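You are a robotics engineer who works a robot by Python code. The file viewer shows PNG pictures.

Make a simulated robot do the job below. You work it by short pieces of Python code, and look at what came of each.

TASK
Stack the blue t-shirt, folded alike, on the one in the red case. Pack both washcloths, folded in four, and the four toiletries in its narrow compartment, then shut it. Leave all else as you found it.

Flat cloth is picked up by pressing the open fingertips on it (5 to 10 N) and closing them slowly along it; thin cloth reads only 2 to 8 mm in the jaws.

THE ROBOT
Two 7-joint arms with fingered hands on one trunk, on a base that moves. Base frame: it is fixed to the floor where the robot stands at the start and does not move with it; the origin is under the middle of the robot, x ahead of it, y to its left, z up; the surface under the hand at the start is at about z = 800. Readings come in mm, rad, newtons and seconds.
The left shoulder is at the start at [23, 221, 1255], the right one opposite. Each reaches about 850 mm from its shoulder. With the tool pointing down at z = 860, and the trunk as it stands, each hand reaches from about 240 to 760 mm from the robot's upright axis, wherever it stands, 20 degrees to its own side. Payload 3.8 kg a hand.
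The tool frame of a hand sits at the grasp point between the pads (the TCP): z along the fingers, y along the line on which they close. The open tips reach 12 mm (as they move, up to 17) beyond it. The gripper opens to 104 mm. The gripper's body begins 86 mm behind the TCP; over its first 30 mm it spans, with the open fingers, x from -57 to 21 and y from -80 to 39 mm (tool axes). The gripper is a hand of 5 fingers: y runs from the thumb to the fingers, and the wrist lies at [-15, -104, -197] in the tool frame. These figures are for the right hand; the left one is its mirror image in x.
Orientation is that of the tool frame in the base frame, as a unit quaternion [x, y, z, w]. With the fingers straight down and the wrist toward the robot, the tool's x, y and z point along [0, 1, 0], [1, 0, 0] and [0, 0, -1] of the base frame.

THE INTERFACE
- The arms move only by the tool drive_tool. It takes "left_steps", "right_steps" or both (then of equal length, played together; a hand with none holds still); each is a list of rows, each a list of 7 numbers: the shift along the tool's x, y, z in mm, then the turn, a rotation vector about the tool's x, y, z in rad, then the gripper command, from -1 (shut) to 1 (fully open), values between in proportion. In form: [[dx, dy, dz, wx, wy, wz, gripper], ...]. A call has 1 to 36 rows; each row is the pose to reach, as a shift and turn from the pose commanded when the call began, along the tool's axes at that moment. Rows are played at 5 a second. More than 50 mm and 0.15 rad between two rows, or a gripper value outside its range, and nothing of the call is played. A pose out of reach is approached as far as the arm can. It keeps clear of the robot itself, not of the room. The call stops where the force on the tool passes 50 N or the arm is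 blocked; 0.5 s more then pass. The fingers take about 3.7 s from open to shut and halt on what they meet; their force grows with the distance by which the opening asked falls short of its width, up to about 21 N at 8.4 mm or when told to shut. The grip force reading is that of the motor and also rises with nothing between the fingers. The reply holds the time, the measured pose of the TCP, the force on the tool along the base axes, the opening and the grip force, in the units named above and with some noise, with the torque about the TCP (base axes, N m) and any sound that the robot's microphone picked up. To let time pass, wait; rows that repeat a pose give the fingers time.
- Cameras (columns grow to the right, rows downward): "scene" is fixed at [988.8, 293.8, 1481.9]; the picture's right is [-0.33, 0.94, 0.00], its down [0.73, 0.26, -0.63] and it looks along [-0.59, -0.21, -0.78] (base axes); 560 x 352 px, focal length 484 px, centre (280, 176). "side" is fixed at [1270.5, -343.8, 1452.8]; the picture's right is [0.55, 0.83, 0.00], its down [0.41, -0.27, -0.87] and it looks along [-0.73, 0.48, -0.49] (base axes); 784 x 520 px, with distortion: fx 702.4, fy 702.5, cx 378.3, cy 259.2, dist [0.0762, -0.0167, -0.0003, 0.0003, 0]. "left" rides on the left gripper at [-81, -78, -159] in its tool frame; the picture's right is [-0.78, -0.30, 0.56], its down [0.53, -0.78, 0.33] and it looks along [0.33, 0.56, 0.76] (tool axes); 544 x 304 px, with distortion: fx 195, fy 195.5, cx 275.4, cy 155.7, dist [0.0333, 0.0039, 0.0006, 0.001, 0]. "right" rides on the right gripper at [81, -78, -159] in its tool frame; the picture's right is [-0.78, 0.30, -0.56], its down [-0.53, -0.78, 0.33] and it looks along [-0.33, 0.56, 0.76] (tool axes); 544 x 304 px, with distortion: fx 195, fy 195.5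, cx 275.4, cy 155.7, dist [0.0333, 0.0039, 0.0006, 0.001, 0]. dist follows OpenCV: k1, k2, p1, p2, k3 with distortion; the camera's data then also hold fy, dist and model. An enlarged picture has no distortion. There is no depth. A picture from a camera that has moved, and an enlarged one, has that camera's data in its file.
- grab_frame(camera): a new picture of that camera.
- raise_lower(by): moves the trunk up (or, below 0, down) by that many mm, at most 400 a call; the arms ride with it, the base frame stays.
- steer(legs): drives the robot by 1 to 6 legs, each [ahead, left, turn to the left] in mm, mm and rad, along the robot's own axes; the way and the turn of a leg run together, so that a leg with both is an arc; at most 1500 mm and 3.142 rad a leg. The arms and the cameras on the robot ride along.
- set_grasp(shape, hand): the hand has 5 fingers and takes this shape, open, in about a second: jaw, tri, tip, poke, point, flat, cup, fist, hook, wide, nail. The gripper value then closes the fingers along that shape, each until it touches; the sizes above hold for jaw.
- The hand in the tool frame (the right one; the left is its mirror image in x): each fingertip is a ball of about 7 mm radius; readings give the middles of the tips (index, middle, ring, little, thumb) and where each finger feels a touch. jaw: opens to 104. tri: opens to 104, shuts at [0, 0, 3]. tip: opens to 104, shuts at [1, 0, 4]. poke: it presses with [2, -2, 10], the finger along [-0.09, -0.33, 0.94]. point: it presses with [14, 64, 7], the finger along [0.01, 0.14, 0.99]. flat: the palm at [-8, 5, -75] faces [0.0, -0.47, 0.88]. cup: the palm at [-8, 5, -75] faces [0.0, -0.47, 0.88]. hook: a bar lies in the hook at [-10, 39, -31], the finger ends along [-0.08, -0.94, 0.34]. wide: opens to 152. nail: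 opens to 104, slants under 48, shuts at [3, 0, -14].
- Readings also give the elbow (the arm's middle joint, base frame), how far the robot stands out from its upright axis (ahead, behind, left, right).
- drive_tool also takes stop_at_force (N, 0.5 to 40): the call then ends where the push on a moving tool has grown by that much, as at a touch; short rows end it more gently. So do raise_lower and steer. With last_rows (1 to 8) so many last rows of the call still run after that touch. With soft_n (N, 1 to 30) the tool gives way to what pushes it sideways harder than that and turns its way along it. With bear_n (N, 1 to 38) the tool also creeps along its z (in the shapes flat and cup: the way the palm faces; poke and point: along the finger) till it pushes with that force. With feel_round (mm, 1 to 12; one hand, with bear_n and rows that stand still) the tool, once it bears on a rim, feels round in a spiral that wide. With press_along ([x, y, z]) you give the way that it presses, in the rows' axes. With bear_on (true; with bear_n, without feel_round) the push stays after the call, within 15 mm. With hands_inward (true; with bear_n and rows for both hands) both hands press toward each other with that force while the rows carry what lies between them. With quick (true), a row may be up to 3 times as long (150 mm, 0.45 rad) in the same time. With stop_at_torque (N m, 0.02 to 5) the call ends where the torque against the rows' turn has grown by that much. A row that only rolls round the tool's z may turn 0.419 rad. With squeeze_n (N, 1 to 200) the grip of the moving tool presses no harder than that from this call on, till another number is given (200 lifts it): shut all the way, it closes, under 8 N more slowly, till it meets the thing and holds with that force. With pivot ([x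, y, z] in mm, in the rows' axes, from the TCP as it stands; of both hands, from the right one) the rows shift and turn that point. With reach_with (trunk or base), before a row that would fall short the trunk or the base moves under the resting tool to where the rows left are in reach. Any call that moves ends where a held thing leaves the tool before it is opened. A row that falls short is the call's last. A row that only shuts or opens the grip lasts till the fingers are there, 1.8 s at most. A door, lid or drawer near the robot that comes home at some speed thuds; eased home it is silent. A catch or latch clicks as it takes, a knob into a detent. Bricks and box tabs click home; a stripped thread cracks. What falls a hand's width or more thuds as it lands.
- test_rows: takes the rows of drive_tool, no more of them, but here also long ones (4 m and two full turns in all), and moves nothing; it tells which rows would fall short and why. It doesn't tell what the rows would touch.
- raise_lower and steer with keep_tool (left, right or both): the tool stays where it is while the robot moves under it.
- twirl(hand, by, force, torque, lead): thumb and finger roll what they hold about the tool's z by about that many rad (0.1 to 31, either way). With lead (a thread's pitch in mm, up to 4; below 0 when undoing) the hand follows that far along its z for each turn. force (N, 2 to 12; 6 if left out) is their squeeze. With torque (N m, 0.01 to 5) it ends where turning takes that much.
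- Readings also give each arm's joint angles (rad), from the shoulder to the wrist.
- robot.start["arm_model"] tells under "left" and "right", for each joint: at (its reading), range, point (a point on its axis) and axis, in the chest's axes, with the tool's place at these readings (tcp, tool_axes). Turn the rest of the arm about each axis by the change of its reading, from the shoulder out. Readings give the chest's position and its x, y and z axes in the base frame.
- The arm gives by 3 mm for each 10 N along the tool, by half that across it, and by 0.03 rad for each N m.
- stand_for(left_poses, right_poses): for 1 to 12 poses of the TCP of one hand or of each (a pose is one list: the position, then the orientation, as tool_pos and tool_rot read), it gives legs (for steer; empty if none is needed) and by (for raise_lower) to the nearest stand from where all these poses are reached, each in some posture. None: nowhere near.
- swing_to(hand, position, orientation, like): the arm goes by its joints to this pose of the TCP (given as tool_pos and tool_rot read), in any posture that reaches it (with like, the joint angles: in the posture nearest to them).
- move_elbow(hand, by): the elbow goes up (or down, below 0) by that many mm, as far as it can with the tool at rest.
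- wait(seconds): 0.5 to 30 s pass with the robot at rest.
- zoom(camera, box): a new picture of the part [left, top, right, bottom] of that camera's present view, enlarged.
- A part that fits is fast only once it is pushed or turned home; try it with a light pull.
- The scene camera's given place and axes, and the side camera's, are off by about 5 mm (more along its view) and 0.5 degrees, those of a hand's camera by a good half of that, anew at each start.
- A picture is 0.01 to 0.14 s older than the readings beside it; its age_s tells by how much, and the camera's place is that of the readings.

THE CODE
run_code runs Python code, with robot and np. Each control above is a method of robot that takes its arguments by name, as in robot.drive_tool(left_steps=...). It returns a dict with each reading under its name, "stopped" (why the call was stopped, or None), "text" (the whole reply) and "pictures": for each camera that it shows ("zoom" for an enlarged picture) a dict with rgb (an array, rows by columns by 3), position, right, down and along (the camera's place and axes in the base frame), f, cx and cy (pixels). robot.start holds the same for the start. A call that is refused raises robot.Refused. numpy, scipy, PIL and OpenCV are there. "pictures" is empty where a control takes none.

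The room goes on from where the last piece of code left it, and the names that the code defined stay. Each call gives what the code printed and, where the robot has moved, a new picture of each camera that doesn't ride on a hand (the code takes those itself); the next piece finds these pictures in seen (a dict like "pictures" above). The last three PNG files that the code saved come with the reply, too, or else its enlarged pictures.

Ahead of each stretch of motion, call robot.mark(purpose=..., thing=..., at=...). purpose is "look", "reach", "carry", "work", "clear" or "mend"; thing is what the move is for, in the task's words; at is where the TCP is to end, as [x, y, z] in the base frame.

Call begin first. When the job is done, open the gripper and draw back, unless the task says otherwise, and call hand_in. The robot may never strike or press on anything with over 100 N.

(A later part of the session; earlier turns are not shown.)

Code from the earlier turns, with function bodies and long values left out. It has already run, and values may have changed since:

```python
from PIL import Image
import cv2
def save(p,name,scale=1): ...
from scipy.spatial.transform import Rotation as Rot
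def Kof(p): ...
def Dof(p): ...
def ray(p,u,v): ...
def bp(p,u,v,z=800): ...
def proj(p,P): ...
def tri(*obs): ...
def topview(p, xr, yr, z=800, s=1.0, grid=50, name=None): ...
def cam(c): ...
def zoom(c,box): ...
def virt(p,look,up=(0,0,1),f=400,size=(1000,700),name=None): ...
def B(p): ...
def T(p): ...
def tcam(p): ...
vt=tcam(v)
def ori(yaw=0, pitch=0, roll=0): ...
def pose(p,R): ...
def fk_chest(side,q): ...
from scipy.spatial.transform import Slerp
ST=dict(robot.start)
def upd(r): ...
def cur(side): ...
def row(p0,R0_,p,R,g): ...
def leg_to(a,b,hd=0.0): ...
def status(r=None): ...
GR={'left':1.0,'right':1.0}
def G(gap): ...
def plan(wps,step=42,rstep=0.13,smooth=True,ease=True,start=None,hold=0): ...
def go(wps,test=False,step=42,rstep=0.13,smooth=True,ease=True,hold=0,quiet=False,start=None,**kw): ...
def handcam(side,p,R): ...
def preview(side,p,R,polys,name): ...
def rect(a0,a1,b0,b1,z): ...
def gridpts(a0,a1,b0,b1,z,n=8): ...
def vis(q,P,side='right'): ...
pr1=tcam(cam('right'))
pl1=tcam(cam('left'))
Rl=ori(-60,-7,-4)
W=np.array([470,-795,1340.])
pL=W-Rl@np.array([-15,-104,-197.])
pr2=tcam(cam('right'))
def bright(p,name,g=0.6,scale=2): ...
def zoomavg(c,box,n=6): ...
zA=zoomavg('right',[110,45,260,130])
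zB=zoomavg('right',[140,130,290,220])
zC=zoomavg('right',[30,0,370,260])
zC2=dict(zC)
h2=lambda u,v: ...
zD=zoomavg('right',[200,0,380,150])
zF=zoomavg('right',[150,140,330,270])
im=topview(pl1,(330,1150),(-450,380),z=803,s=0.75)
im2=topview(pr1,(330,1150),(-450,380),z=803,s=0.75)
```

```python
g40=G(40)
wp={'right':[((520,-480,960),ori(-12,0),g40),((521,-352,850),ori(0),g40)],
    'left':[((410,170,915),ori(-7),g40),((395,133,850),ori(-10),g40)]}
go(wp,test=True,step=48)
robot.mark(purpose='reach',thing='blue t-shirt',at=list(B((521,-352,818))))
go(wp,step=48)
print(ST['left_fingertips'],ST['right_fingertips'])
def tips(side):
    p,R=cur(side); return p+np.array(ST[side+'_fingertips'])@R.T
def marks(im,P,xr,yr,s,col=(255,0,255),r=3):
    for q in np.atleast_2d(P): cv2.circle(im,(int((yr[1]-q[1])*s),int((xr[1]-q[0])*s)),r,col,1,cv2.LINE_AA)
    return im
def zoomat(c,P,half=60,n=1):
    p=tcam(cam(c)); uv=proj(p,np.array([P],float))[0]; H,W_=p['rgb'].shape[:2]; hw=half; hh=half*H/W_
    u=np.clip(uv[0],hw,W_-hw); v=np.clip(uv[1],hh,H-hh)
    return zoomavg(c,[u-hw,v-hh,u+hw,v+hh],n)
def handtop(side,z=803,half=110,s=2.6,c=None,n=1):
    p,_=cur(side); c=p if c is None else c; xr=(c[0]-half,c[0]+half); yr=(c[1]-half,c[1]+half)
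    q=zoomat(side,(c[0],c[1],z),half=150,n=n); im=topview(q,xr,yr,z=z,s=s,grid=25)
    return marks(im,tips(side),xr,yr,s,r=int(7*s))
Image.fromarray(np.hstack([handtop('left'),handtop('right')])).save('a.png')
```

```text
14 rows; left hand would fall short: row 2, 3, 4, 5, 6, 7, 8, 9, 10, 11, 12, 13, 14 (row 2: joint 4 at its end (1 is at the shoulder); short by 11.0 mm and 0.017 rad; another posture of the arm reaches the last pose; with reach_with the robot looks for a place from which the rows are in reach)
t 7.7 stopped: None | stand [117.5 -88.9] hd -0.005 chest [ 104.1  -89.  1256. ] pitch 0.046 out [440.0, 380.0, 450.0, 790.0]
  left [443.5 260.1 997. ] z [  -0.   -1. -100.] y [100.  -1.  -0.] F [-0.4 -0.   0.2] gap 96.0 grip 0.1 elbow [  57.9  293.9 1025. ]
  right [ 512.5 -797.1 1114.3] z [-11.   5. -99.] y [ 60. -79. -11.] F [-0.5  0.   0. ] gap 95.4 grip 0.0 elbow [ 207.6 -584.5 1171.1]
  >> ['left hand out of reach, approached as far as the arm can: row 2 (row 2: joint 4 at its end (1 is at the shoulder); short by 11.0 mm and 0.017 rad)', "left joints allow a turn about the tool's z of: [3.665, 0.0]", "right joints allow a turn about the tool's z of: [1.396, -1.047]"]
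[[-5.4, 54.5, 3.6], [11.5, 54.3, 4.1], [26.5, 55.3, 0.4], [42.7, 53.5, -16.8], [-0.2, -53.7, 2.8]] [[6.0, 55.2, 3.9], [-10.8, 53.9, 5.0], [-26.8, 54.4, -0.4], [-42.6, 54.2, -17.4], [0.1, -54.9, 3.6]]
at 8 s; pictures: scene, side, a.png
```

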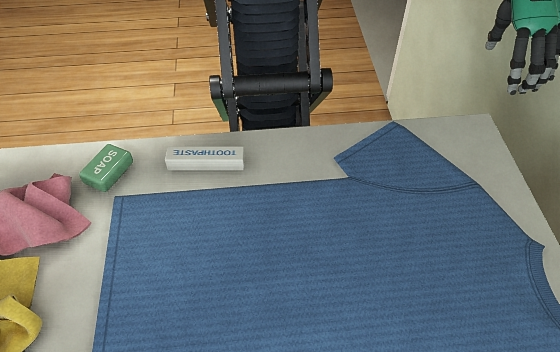

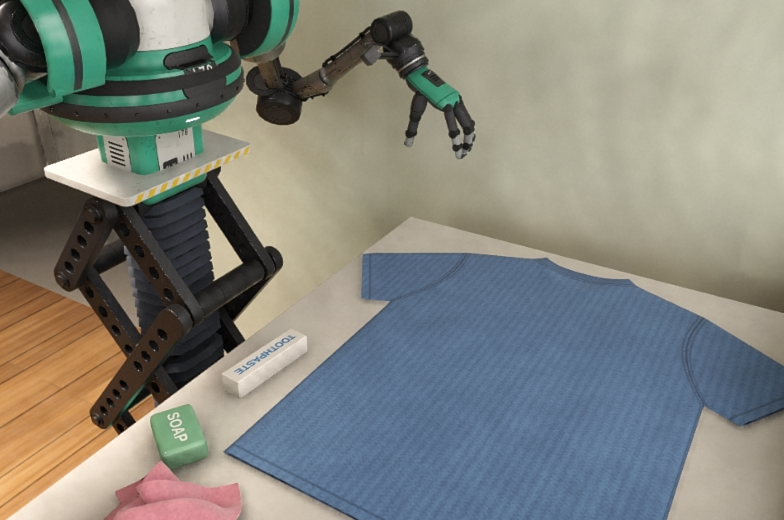

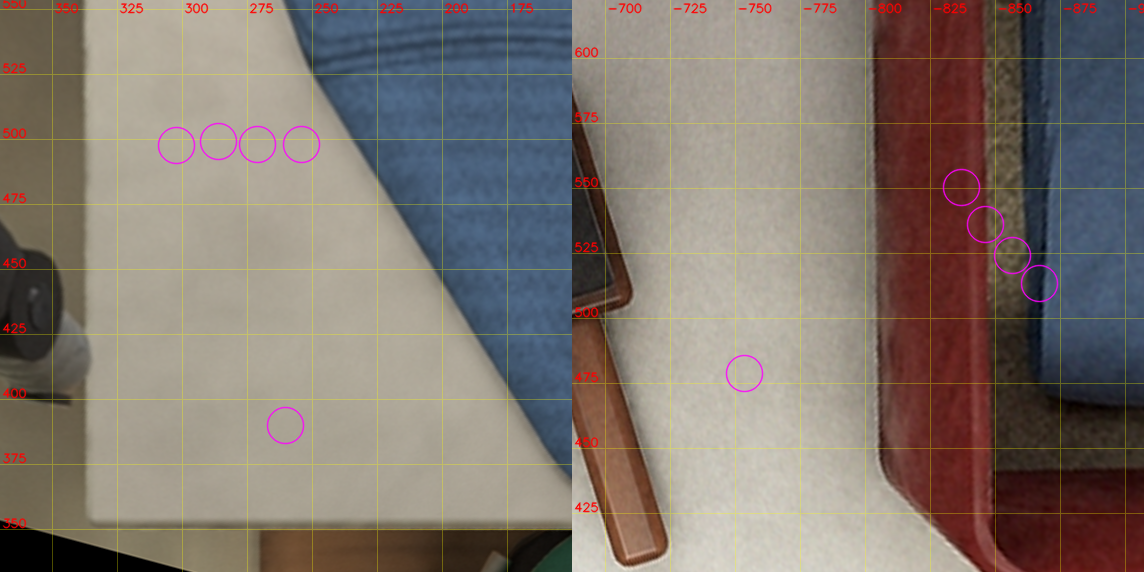

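```python
pr3=tcam(cam('right'))
def mv(wps,purpose=None,thing=None,force=False,**kw):
    pk={k:kw[k] for k in ('step','rstep','smooth','ease','start','hold') if k in kw}
    rows,ab=plan(wps,**pk)
    r=robot.test_rows(**rows)
    if 'short' in r['text'] and not force:
        print('NOT MOVED:','\n'.join(l for l in r['text'].split('\n') if 'fingertips' not in l)); return None
    if purpose:
        s=list(ab)[0]; robot.mark(purpose=purpose,thing=thing,at=[float(x) for x in B(ab[s][-1][0])])
    return go(wps,**kw)
GR['left']=GR['right']=G(96)
wp={'right':[((520,-520,980),ori(-16,0),G(55)),((521,-352,850),ori(0),g40)],
    'left':[((440,225,900),ori(-4),G(55)),((395,133,850),ori(-10),g40)]}
r=mv(wp,'reach','blue t-shirt',step=48)
if r:
    print(ST['left_fingertips'],ST['right_fingertips'])
    Image.fromarray(np.hstack([handtop('left'),handtop('right')])).save('a.png')
```

```text
t 10.6 stopped: None | stand [117.5 -88.9] hd -0.005 chest [ 103.9  -88.8 1256. ] pitch 0.046 out [460.0, 380.0, 370.0, 420.0]
  left [394.1 132.9 850. ] z [   0.    0. -100.] y [ 98. -17.   0.] F [-0.4  0.2  0. ] gap 39.1 grip 0.1 elbow [ -31.6  215.2 1034. ]
  right [ 520.6 -351.2  849.2] z [  -0.   -0. -100.] y [100.   0.  -0.] F [ 0.1 -0.4  0.3] gap 39.1 grip 0.1 elbow [ 100.  -441.   994.9]
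  >> ["left joints allow a turn about the tool's z of: [4.189, -0.524]", "right joints allow a turn about the tool's z of: [1.92, -3.84]"]
[[-5.7, 26.2, 3.4], [11.4, 26.5, 4.0], [27.1, 26.9, 0.3], [41.6, 34.0, -12.1], [-0.3, -27.6, 2.4]] [[5.9, 26.6, 3.7], [-11.3, 28.1, 3.9], [-26.3, 27.5, -1.1], [-42.2, 30.3, -11.5], [-0.2, -27.4, 3.1]]
at 11 s; pictures: scene, side, a.png
```

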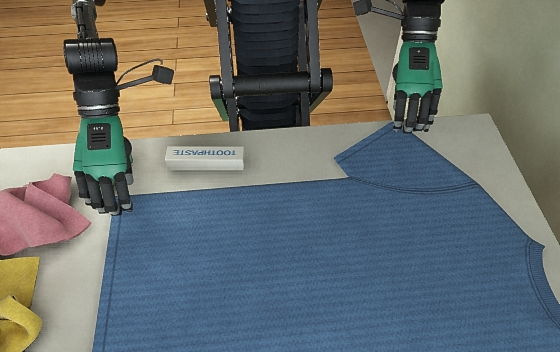

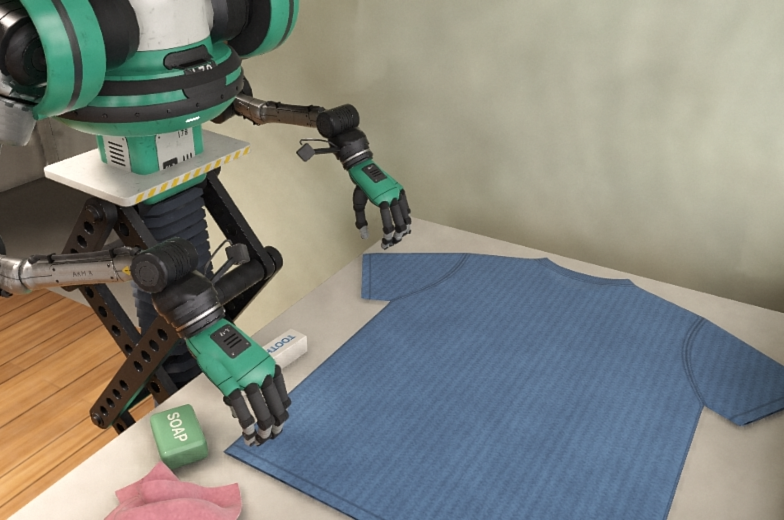

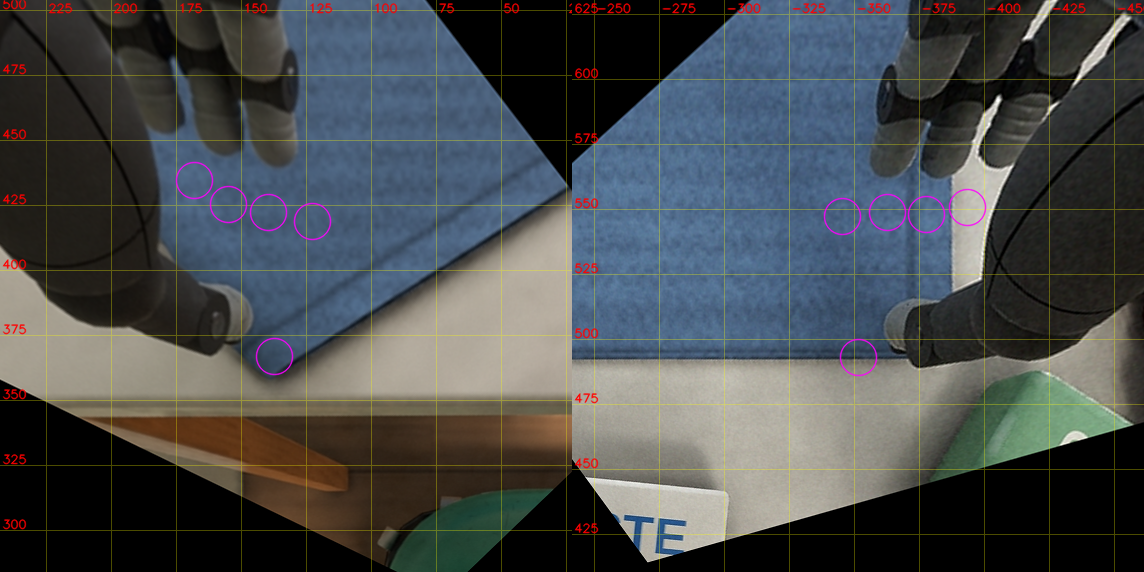

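```python
def pinch(sides,gap0,bear=7,pre=4,dg=6,post=2,**kw):
    gaps=[gap0]*pre+list(np.arange(gap0-dg,3,-dg))+[0]*post
    rows={s+'_steps':[[0,0,0,0,0,0,G(g)] for g in gaps] for s in sides}
    r=upd(robot.drive_tool(**rows,bear_n=bear,**kw))
    for s in sides: GR[s]=-1.0
    status(); print('  >>',[l for l in r['text'].split('\n') if 'touch' in l or 'bear' in l or 'bore' in l or 'mean' in l or 'sound' in l or 'crept' in l]); return r
r=mv({'right':[((524,-353,819),ori(0),g40)],'left':[((396,133,819),ori(-10),g40)]},'reach','blue t-shirt',step=20)
robot.mark(purpose='work',thing='blue t-shirt',at=list(B((524,-353,814))))
r=pinch(['left','right'],40); print(r['text'])
a_=zoomat('left',cur('left')[0],half=70); b_=zoomat('right',cur('right')[0],half=70)
Image.fromarray(np.vstack([a_['rgb'],b_['rgb']]).astype(np.uint8)).resize((1088,1220)).save('a.png')
a_=zoomat('side',cur('left')[0],half=65); b_=zoomat('side',cur('right')[0],half=65)
Image.fromarray(np.vstack([a_['rgb'],b_['rgb']]).astype(np.uint8)).save('b.png')
```

```text
t 11.4 stopped: None | stand [117.5 -88.9] hd -0.005 chest [ 104.   -88.7 1256. ] pitch 0.046 out [470.0, 380.0, 360.0, 420.0]
  left [396.  133.2 819.3] z [   0.   -0. -100.] y [ 98. -17.   0.] F [-0.6 -0.8  0.5] gap 38.6 grip 0.0 elbow [ -29.2  213.1 1031.9]
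  right [ 524.2 -353.9  819.5] z [   1.    1. -100.] y [100.  -0.   1.] F [ 0.1 -0.4  0.8] gap 39.1 grip 0.1 elbow [  96.7 -436.2  994.2]
  >> ["left joints allow a turn about the tool's z of: [4.712, -0.524]", "right joints allow a turn about the tool's z of: [1.222, -3.665]"]
t 15.3 stopped: None | stand [117.5 -88.9] hd -0.005 chest [ 102.7  -88.6 1256.2] pitch 0.044 out [460.0, 380.0, 360.0, 420.0]
  left [396.5 132.9 811.1] z [   1.   -0. -100.] y [ 98. -17.   1.] F [-1.3 -0.   8.5] gap 8.7 grip 21.5 elbow [ -29.6  212.1 1031.8]
  right [ 524.4 -353.1  816.7] z [   1.    1. -100.] y [100.   0.   1.] F [ 0.9 -0.3  8.4] gap 10.1 grip 21.5 elbow [  97.2 -435.   993.1]
  >> ['left_mean force: [0.17, -0.34, 5.63]', 'right_mean force: [0.58, 0.07, 6.25]']
time: 15.3
left_tool_pos: [304.0, 287.2, 811.1]
left_tool_rot: [0.61, 0.792, 0.002, 0.003]
left_wrist_force: [-1.2, -0.6, 8.5]
left_mean force: [0.17, -0.34, 5.63]
left_wrist_torque: [-0.02, -0.09, -0.02]
left_finger_gap: 8.7
left_gripper_force: 21.5
left_shape: jaw
left_fingertips: [[-5.6, 10.3, 2.8], [10.8, 9.9, 2.0], [27.2, 8.3, -0.4], [41.6, 10.2, -12.2], [-1.0, -2.3, 0.2]]
left_joint angles: [-0.721, 0.271, 0.049, 2.363, 0.243, -0.934, -0.019]
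left_elbow: [-116.0, 180.0, 1031.8]
right_tool_pos: [624.2, -100.0, 816.7]
right_tool_rot: [0.538, 0.843, 0.007, 0.001]
right_wrist_force: [0.9, 0.1, 8.4]
right_mean force: [0.58, 0.07, 6.25]
right_wrist_torque: [0.13, -0.11, 0.0]
right_finger_gap: 10.1
right_gripper_force: 21.5
right_shape: jaw
right_fingertips: [[5.3, 11.3, 2.7], [-11.3, 12.1, 2.4], [-27.2, 8.8, 1.2], [-43.0, 9.6, -12.4], [1.4, -3.2, 0.0]]
right_joint angles: [-0.243, 0.447, -0.042, 2.059, 0.258, -1.073, 0.271]
right_elbow: [271.0, -353.9, 993.1]
left joints allow a turn about the tool's z of: [4.712, -0.524]
right joints allow a turn about the tool's z of: [1.047, -3.665]
trunk travel left (down, up): [-327.0, 129.0]
robot x, y, heading: [144.0, -31.3, 0.429]
stands out: [460.0, 380.0, 360.0, 420.0]
chest position: [130.4, -37.3, 1256.2]
chest axes: [[0.9071, 0.4185, -0.0444], [-0.4189, 0.908, -0.0001], [0.0403, 0.0187, 0.999]]
at 15 s; pictures: scene, side, a.png, b.png
```

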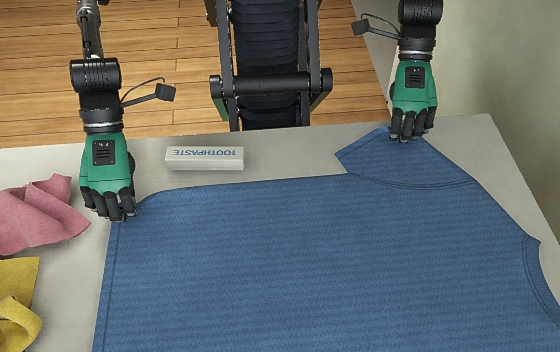

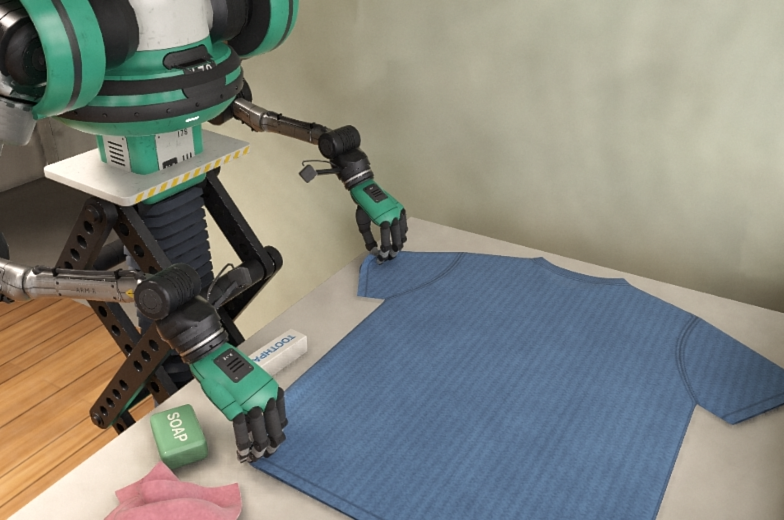

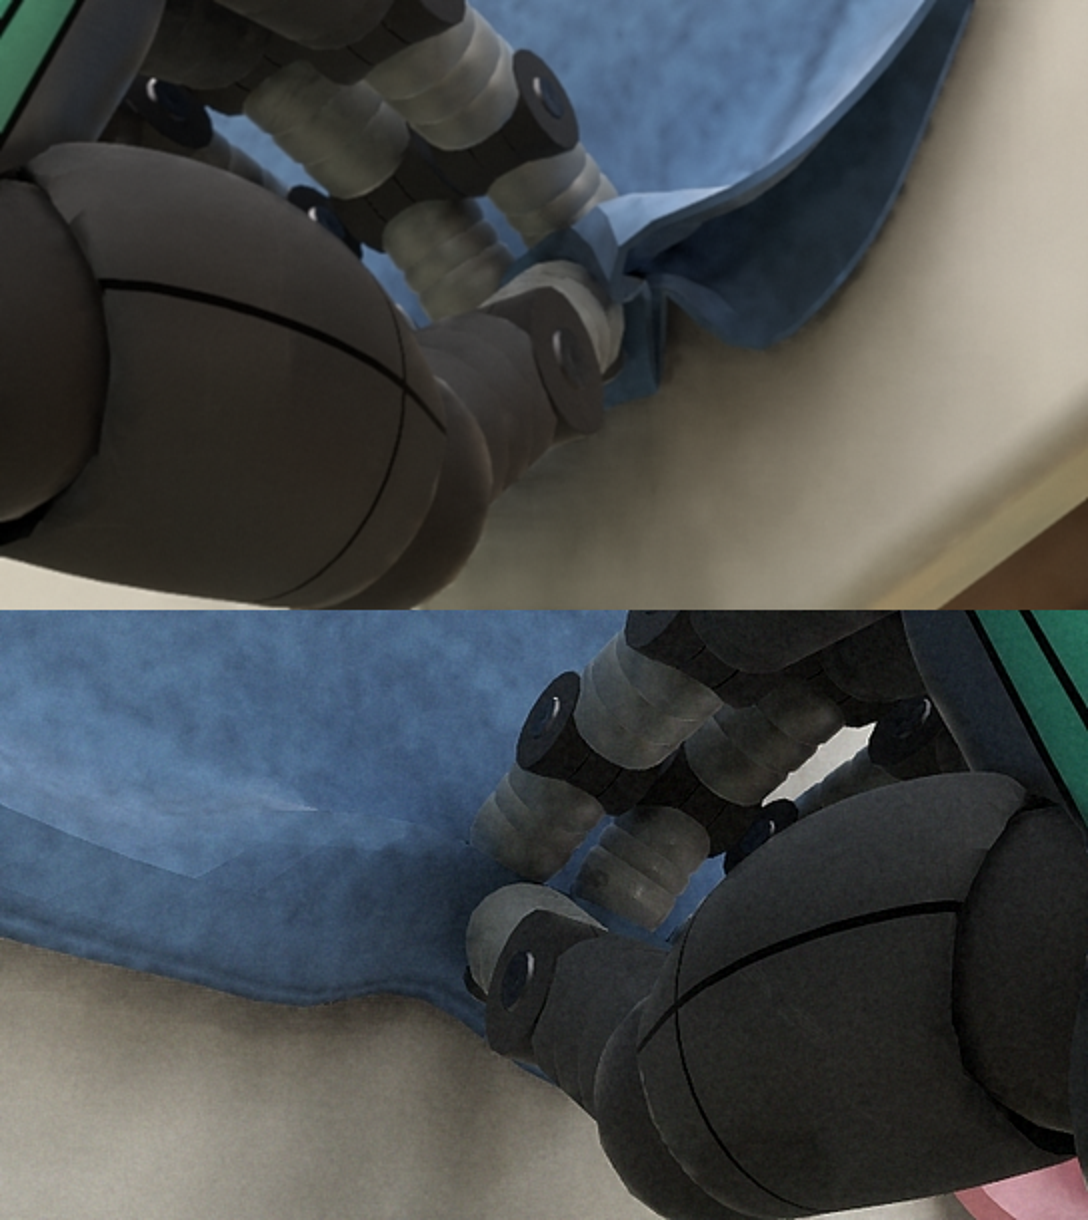

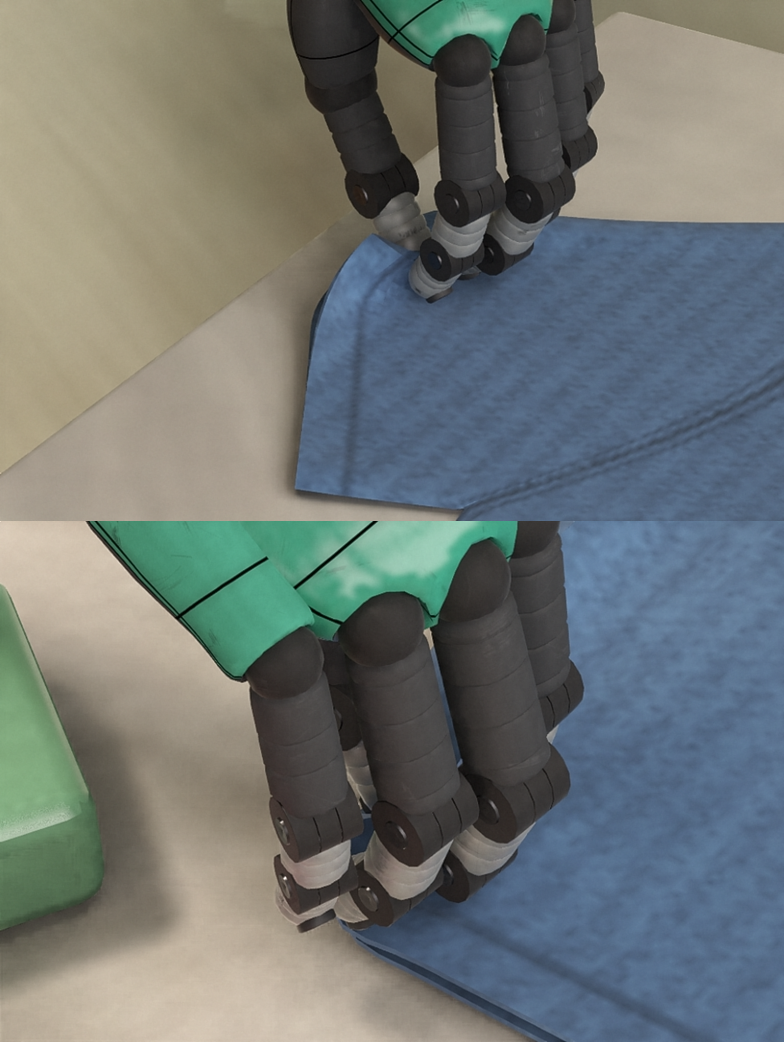

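```python
OFF={'scene':np.array([0.5,-2,0]),'side':np.array([0,-8,0.])}
def fix(c):
    p=tcam(cam(c)); p['position']=p['position']+OFF[c]; return p
def both(xr=(330,1150),yr=(-480,380),z=803,s=1.1,names=('a.png','b.png')):
    a=fix('scene'); b=fix('side'); topview(a,xr,yr,z=z,s=s,name=names[0]); topview(b,xr,yr,z=z,s=s,name=names[1]); return a,b
sc1,sd1=both(s=1.3)
```

```text
at 15 s; pictures: a.png, b.png
```

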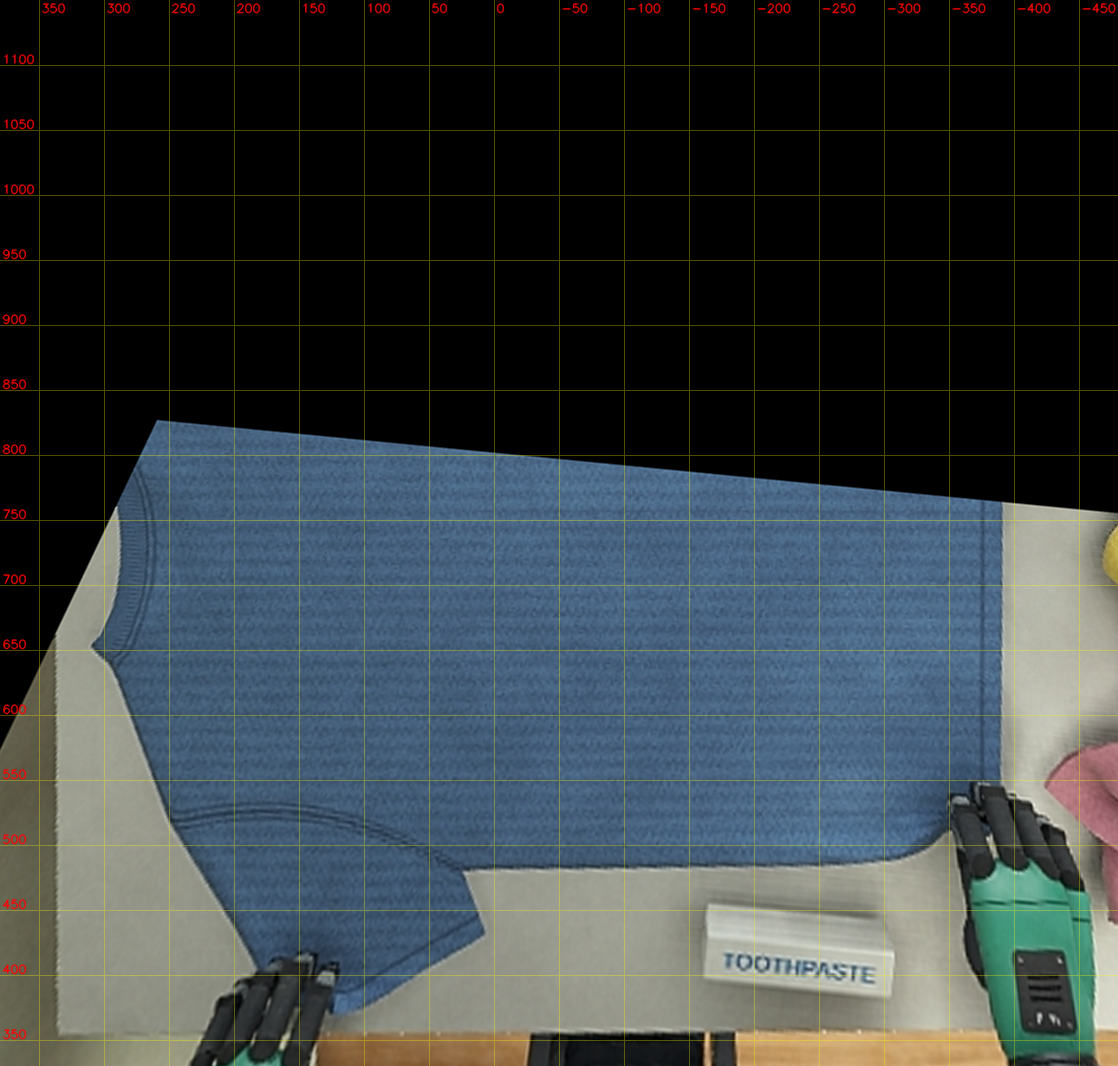

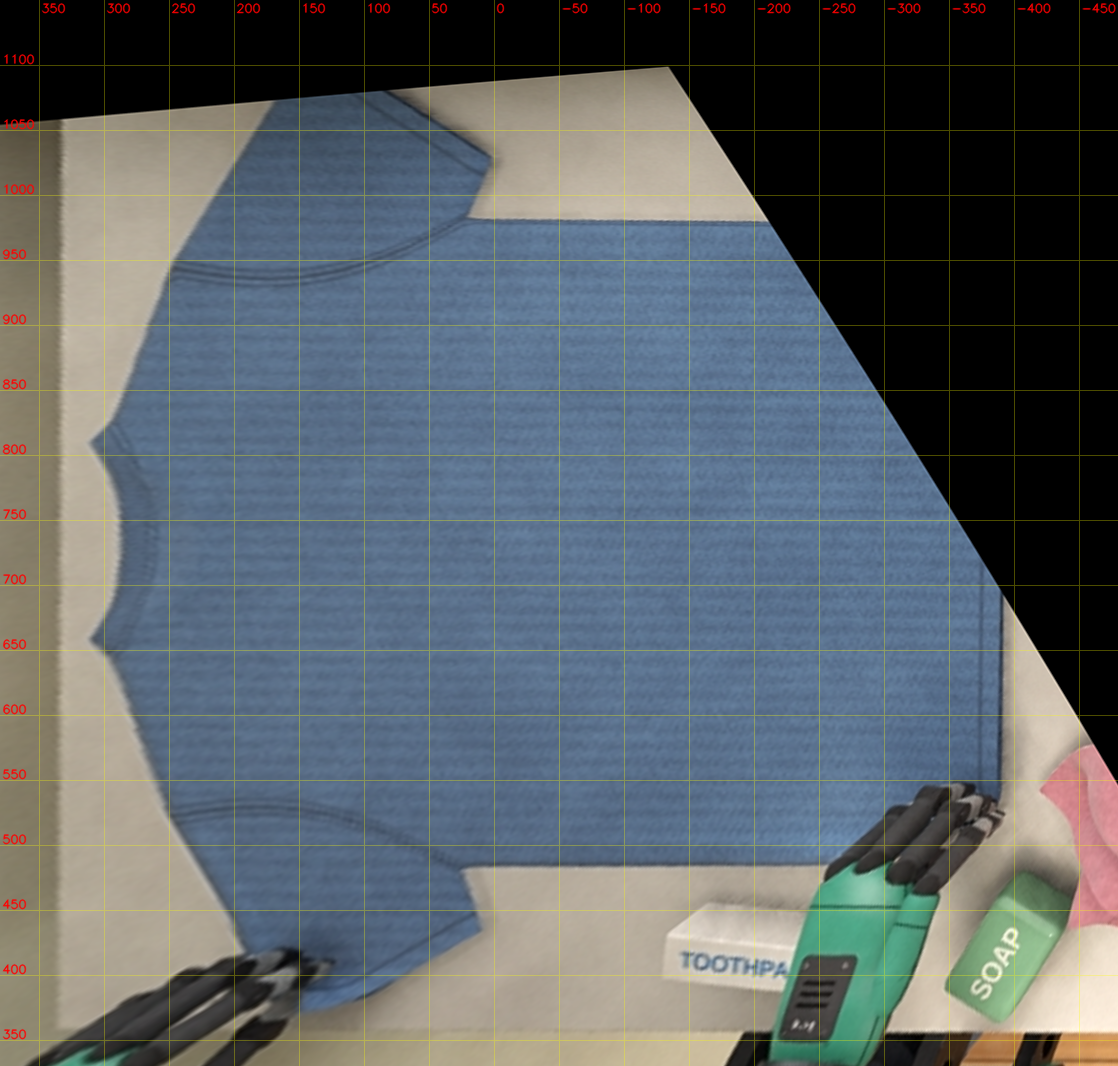

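```python
def arc(p0,p1,h,R0_,R1,n=10,g=-1,ph1=np.pi):
    p0=np.asarray(p0,float); p1=np.asarray(p1,float); sl=Slerp([0,1],Rot.from_matrix(np.array([R0_,R1]))); out=[]
    for ph in np.linspace(0,ph1,n+1)[1:]:
        u=(1-np.cos(ph))/2; u=0.75*u+0.25*ph/np.pi
        p=p0+(p1-p0)*u; p[2]+=h*np.sin(ph); out.append((p,sl([min(1,u)])[0].as_matrix(),g))
    return out
pL_,RL_=cur('left'); pR_,RR_=cur('right')
wp={'left':arc(pL_,(775,133,832),150,RL_,ori(5,0)),'right':arc(pR_,(650,-353,830),50,RR_,ori(0,-20))}
r=mv(wp,'work','blue t-shirt',step=26)
sc1,sd1=both(s=1.3)
```

```text
t 20.2 stopped: None | stand [117.5 -88.9] hd -0.005 chest [ 103.8  -88.7 1257. ] pitch 0.045 out [700.0, 380.0, 340.0, 380.0]
  left [774.1 133.9 825.8] z [  -1.    0. -100.] y [100.   9.  -1.] F [-0.2 -0.4 -0.1] gap 7.4 grip 20.8 elbow [ 344.5  182.1 1046.1]
  right [ 649.4 -353.5  824.8] z [-35.  -0. -94.] y [ 94.  -0. -35.] F [-0.1 -0.6  1.3] gap 3.8 grip 20.7 elbow [ 293.5 -403.7 1020.9]
  >> ["left joints allow a turn about the tool's z of: [0.873, -0.873]", "right joints allow a turn about the tool's z of: [1.571, -1.222]"]
at 20 s; pictures: scene, side, a.png, b.png
```

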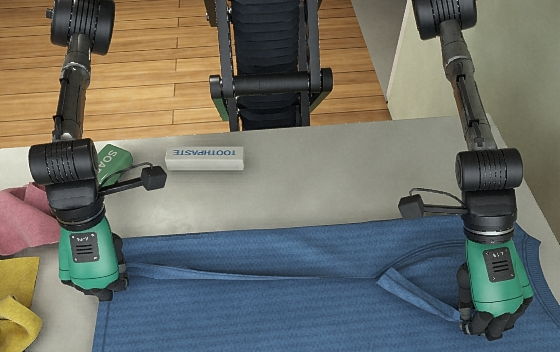

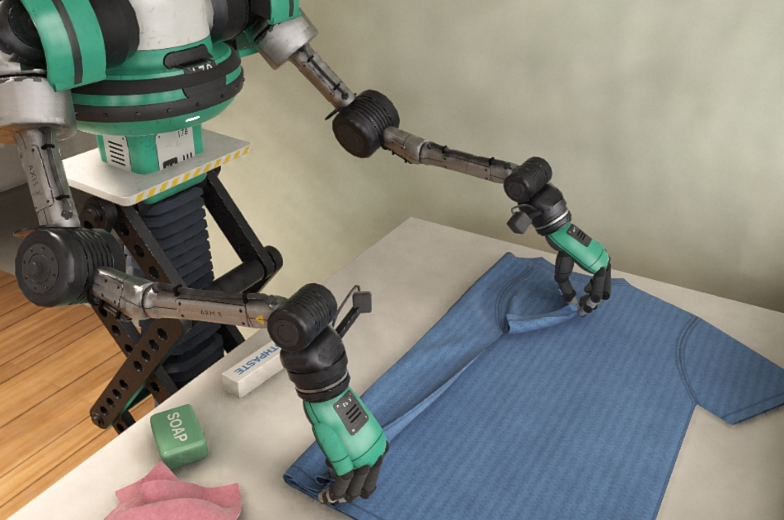

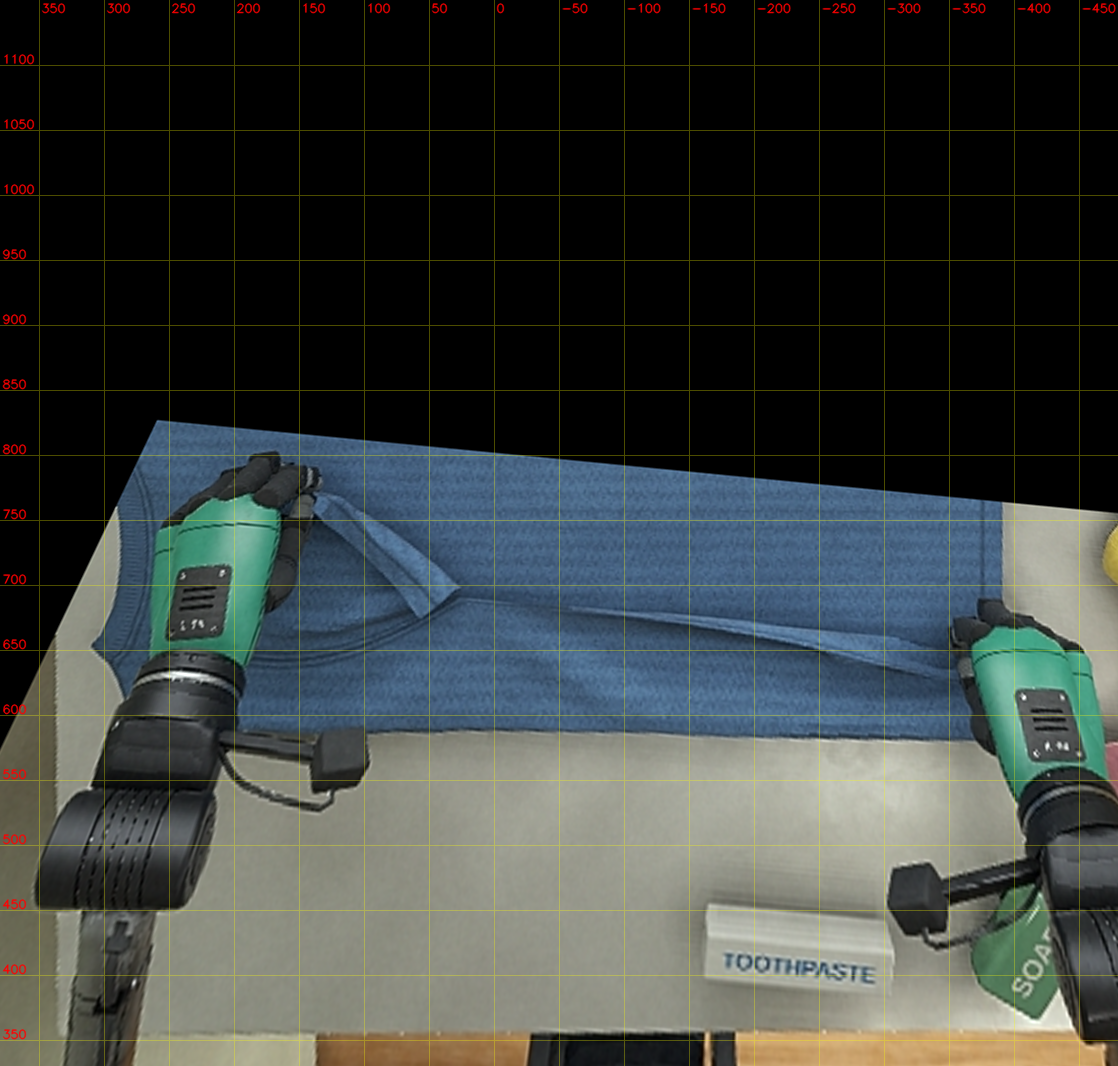

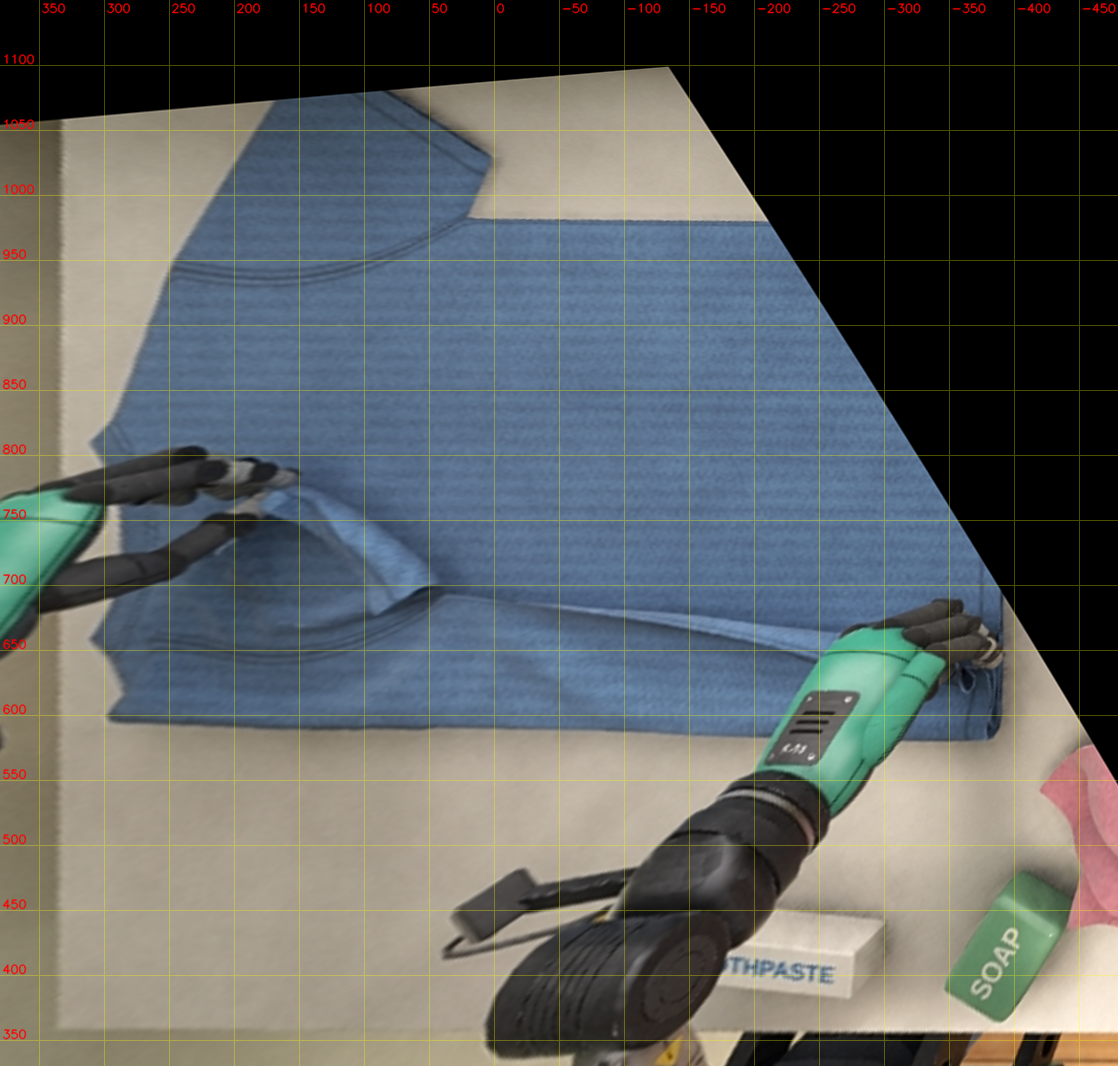

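```python
pL_,RL_=cur('left'); pR_,RR_=cur('right')
wp={'left':[(pL_+[0,0,0],None,-1),(pL_+[12,0,2],None,G(30)),(pL_+[20,0,6],None,G(44))],
    'right':[(pR_+[14,0,2],None,-1),(pR_+[26,0,8],None,G(30)),(pR_+[34,0,14],None,G(44))]}
r=mv(wp,'work','blue t-shirt',step=5,ease=False,hold=2)
def zz(c,Ps,half,name,scale=1):
    ims=[zoomat(c,P,half=half)['rgb'] for P in Ps]; w=min(i.shape[1] for i in ims)
    im=Image.fromarray(np.vstack([i[:,:w] for i in ims]).astype(np.uint8)); im.resize((int(im.width*scale),int(im.height*scale)),Image.LANCZOS).save(name)
zz('side',[(760,120,810),(660,-300,810)],110,'a.png')
```

```text
t 25.1 stopped: None | stand [117.5 -88.9] hd -0.005 chest [ 104.   -89.  1256.9] pitch 0.045 out [740.0, 380.0, 340.0, 370.0]
  left [795.2 134.1 831.1] z [  -0.    0. -100.] y [100.   9.  -0.] F [-0.2  0.2  0. ] gap 42.8 grip 0.1 elbow [ 364.4  172.9 1065.8]
  right [ 683.1 -353.5  837.7] z [-35.  -0. -94.] y [ 94.  -0. -35.] F [ 0.  -0.1  0.4] gap 43.9 grip 0.1 elbow [ 326.3 -392.5 1041. ]
  >> ['left_mean force: [0.09, 0.02, -0.16]', 'right_mean force: [-0.02, -0.15, 0.06]', "left joints allow a turn about the tool's z of: [0.698, -0.698]", "right joints allow a turn about the tool's z of: [1.396, -0.873]"]
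at 25 s; pictures: scene, side, a.png
```

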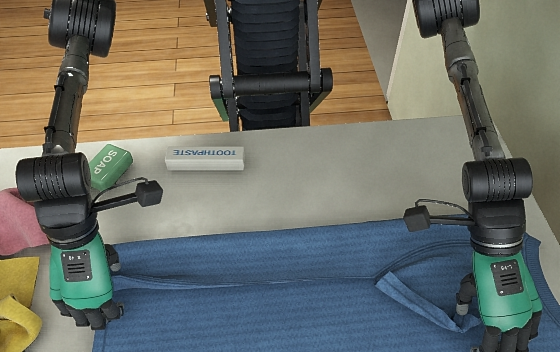

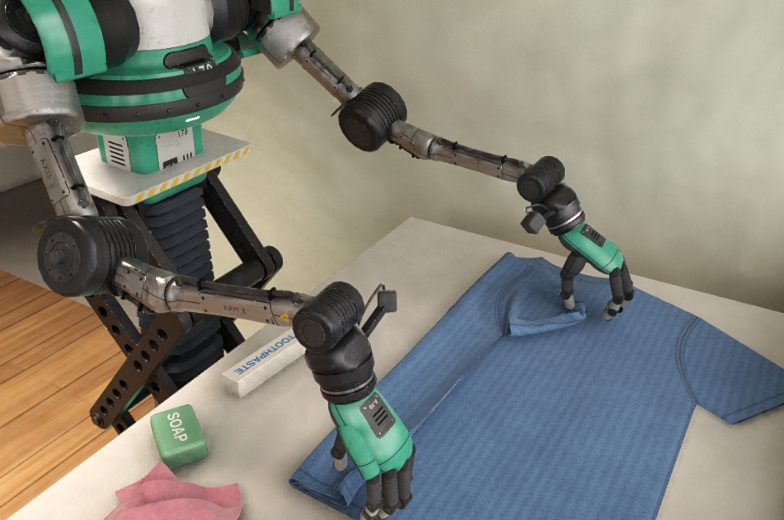

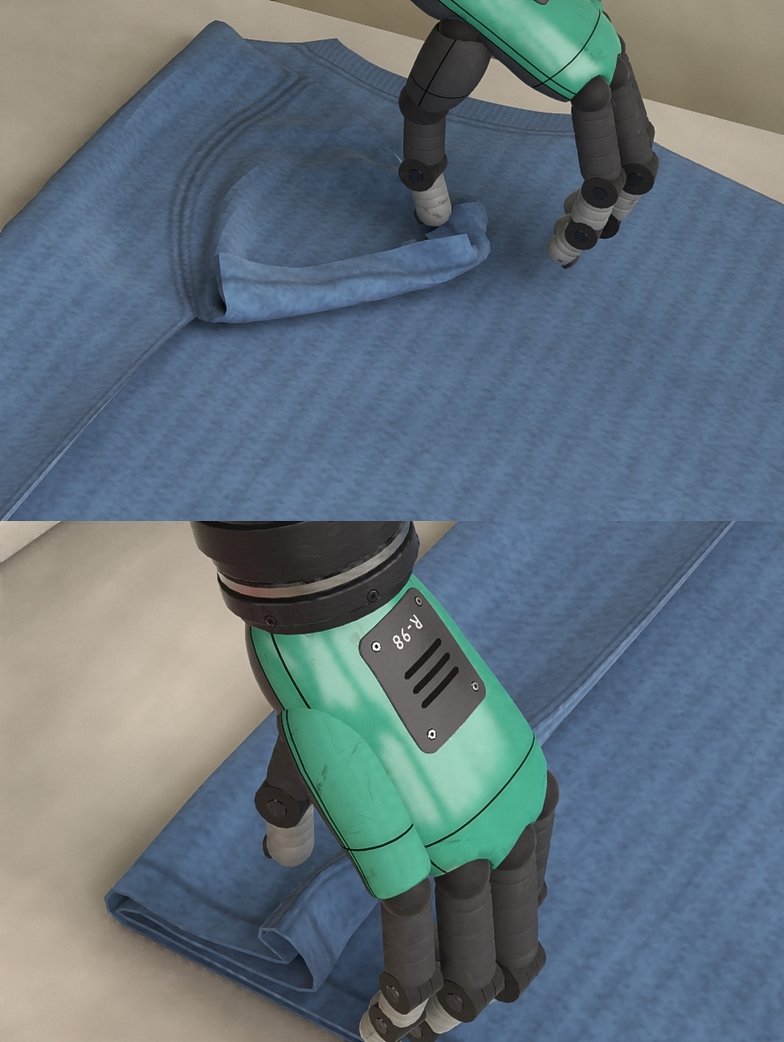

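```python
def bytip(side,P,R,i=4): return np.asarray(P,float)-R@np.array(ST[side+'_fingertips'][i])
print(tips('left')[4],tips('right')[4])
RLs=ori(-8,20); RRs=ori(0,10)
wp={'left':[(bytip('left',(757,122,816),ori(0,12)),ori(0,12),None),(bytip('left',(795,105,816),RLs),RLs,None),(bytip('left',(835,90,824),RLs),RLs,None)],
    'right':[(bytip('right',(645,-352,821),ori(0,3)),ori(0,3),None),(bytip('right',(685,-352,820),RRs),RRs,None),(bytip('right',(725,-352,826),RRs),RRs,None)]}
r=mv(wp,'work','blue t-shirt',step=14,rstep=0.1)
zz('side',[(760,90,810),(660,-300,810)],110,'a.png')
```

```text
[766.  131.5 828.8] [ 654.2 -353.9  845.2]
t 28.1 stopped: None | stand [117.5 -88.9] hd -0.005 chest [ 104.   -89.  1256.9] pitch 0.045 out [790.0, 380.0, 340.0, 370.0]
  left [861.2  86.3 836.9] z [ 34.  -5. -94.] y [ 93. -13.  34.] F [-0.7 -0.1  0.3] gap 42.8 grip 0.0 elbow [ 388.4  148.6 1094.1]
  right [ 754.2 -351.8  834.4] z [ 17.  -0. -98.] y [98. -0. 17.] F [ 0.1 -0.3  0.8] gap 43.9 grip 0.1 elbow [ 288.7 -392.6 1014. ]
  >> ["left joints allow a turn about the tool's z of: [0.0, 0.0]", "right joints allow a turn about the tool's z of: [1.571, -1.222]"]
at 28 s; pictures: scene, side, a.png
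```

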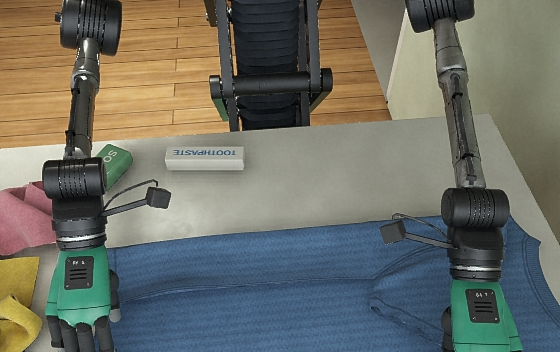

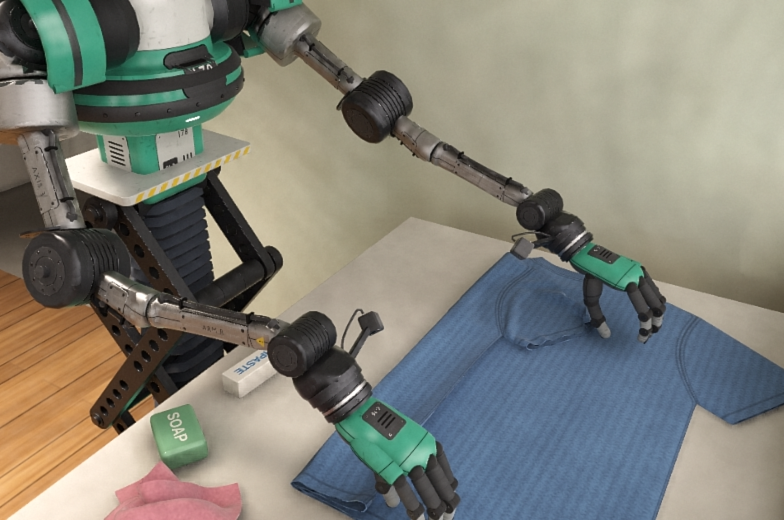

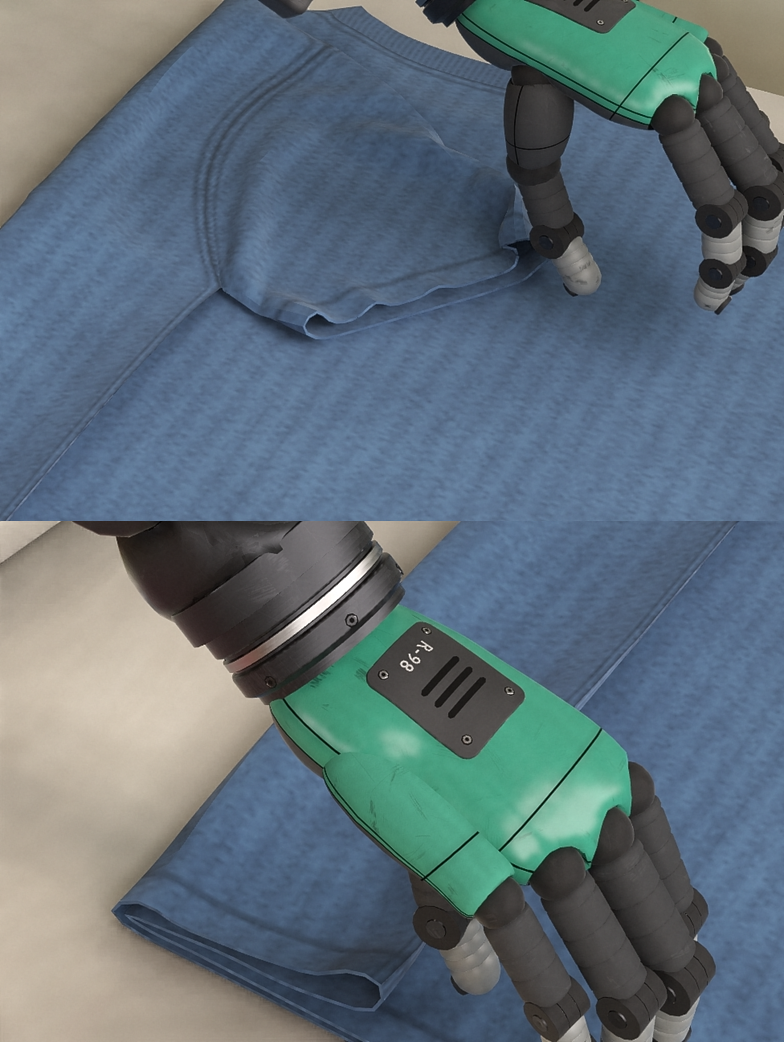

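```python
wp={'left':[((800,115,862),ori(-4,12),None),((680,180,850),ori(0,2),None),((641,190,822),ori(0),None)],
    'right':[((725,-335,856),ori(0,6),None),((660,-292,848),ori(0,1),None),((639,-280,826),ori(0),None)]}
r=mv(wp,'reach','blue t-shirt',step=36)
sc1,sd1=both(s=1.3,names=('a.png','c.png'))
def rigid(p,u,c=np.array([598,-165.]),c1=np.array([462,-180.]),ang=10):
    R2=Rot.from_euler('z',ang*u,degrees=True).as_matrix()[:2,:2]; q=np.array(p,float); q[:2]=c+(c1-c)*u+R2@(q[:2]-c); return q
D0={s:cur(s)[0] for s in ('left','right')}
def slide(us,pre,bear=5):
    rows={}
    for s in D0:
        p0,R0_=cur(s); rr=[[0,0,0,0,0,0,GR[s]]]*pre
        for u in us:
            q=rigid(D0[s],u); q[2]=p0[2]; rr=rr+[row(p0,R0_,q,ori(10*u),GR[s])]
        rows[s+'_steps']=rr
    r=upd(robot.drive_tool(**rows,bear_n=bear)); status(); return r
if r:
    robot.mark(purpose='work',thing='blue t-shirt',at=list(B(rigid(D0['left'],1))))
    r=slide([0.03,0.08,0.14,0.2],5)
    topview(fix('side'),(330,1150),(-480,380),z=803,s=1.3,name='b.png')
```

```text
t 30.3 stopped: None | stand [117.5 -88.9] hd -0.005 chest [ 104.6  -88.8 1255.7] pitch 0.046 out [580.0, 380.0, 440.0, 360.0]
  left [640.6 190.4 822.2] z [  -0.   -0. -100.] y [100.   0.  -0.] F [ 0.2  0.5 -0.2] gap 42.8 grip 0.1 elbow [ 216.2  281.2 1012. ]
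  right [ 638.3 -280.2  826.4] z [   0.   -0. -100.] y [100.   0.   0.] F [-0.3 -0.5  0. ] gap 43.9 grip 0.1 elbow [ 219.1 -385.8  981. ]
  >> ["left joints allow a turn about the tool's z of: [1.92, -2.443]", "right joints allow a turn about the tool's z of: [2.443, -2.269]"]
t 32.6 stopped: None | stand [117.5 -88.9] hd -0.005 chest [ 103.6  -88.8 1255.5] pitch 0.045 out [560.0, 380.0, 450.0, 370.0]
  left [602.  188.1 813.1] z [   1.    0. -100.] y [100.   3.   1.] F [ 1.7 -0.4  3.3] gap 44.3 grip 0.1 elbow [ 179.3  287.1 1007. ]
  right [ 616.  -281.4  820.7] z [   0.    0. -100.] y [100.   3.   0.] F [ 1.5 -0.5  4.8] gap 43.5 grip 0.1 elbow [ 199.1 -393.9  977.8]
at 33 s; pictures: scene, side, a.png, c.png, b.png
```

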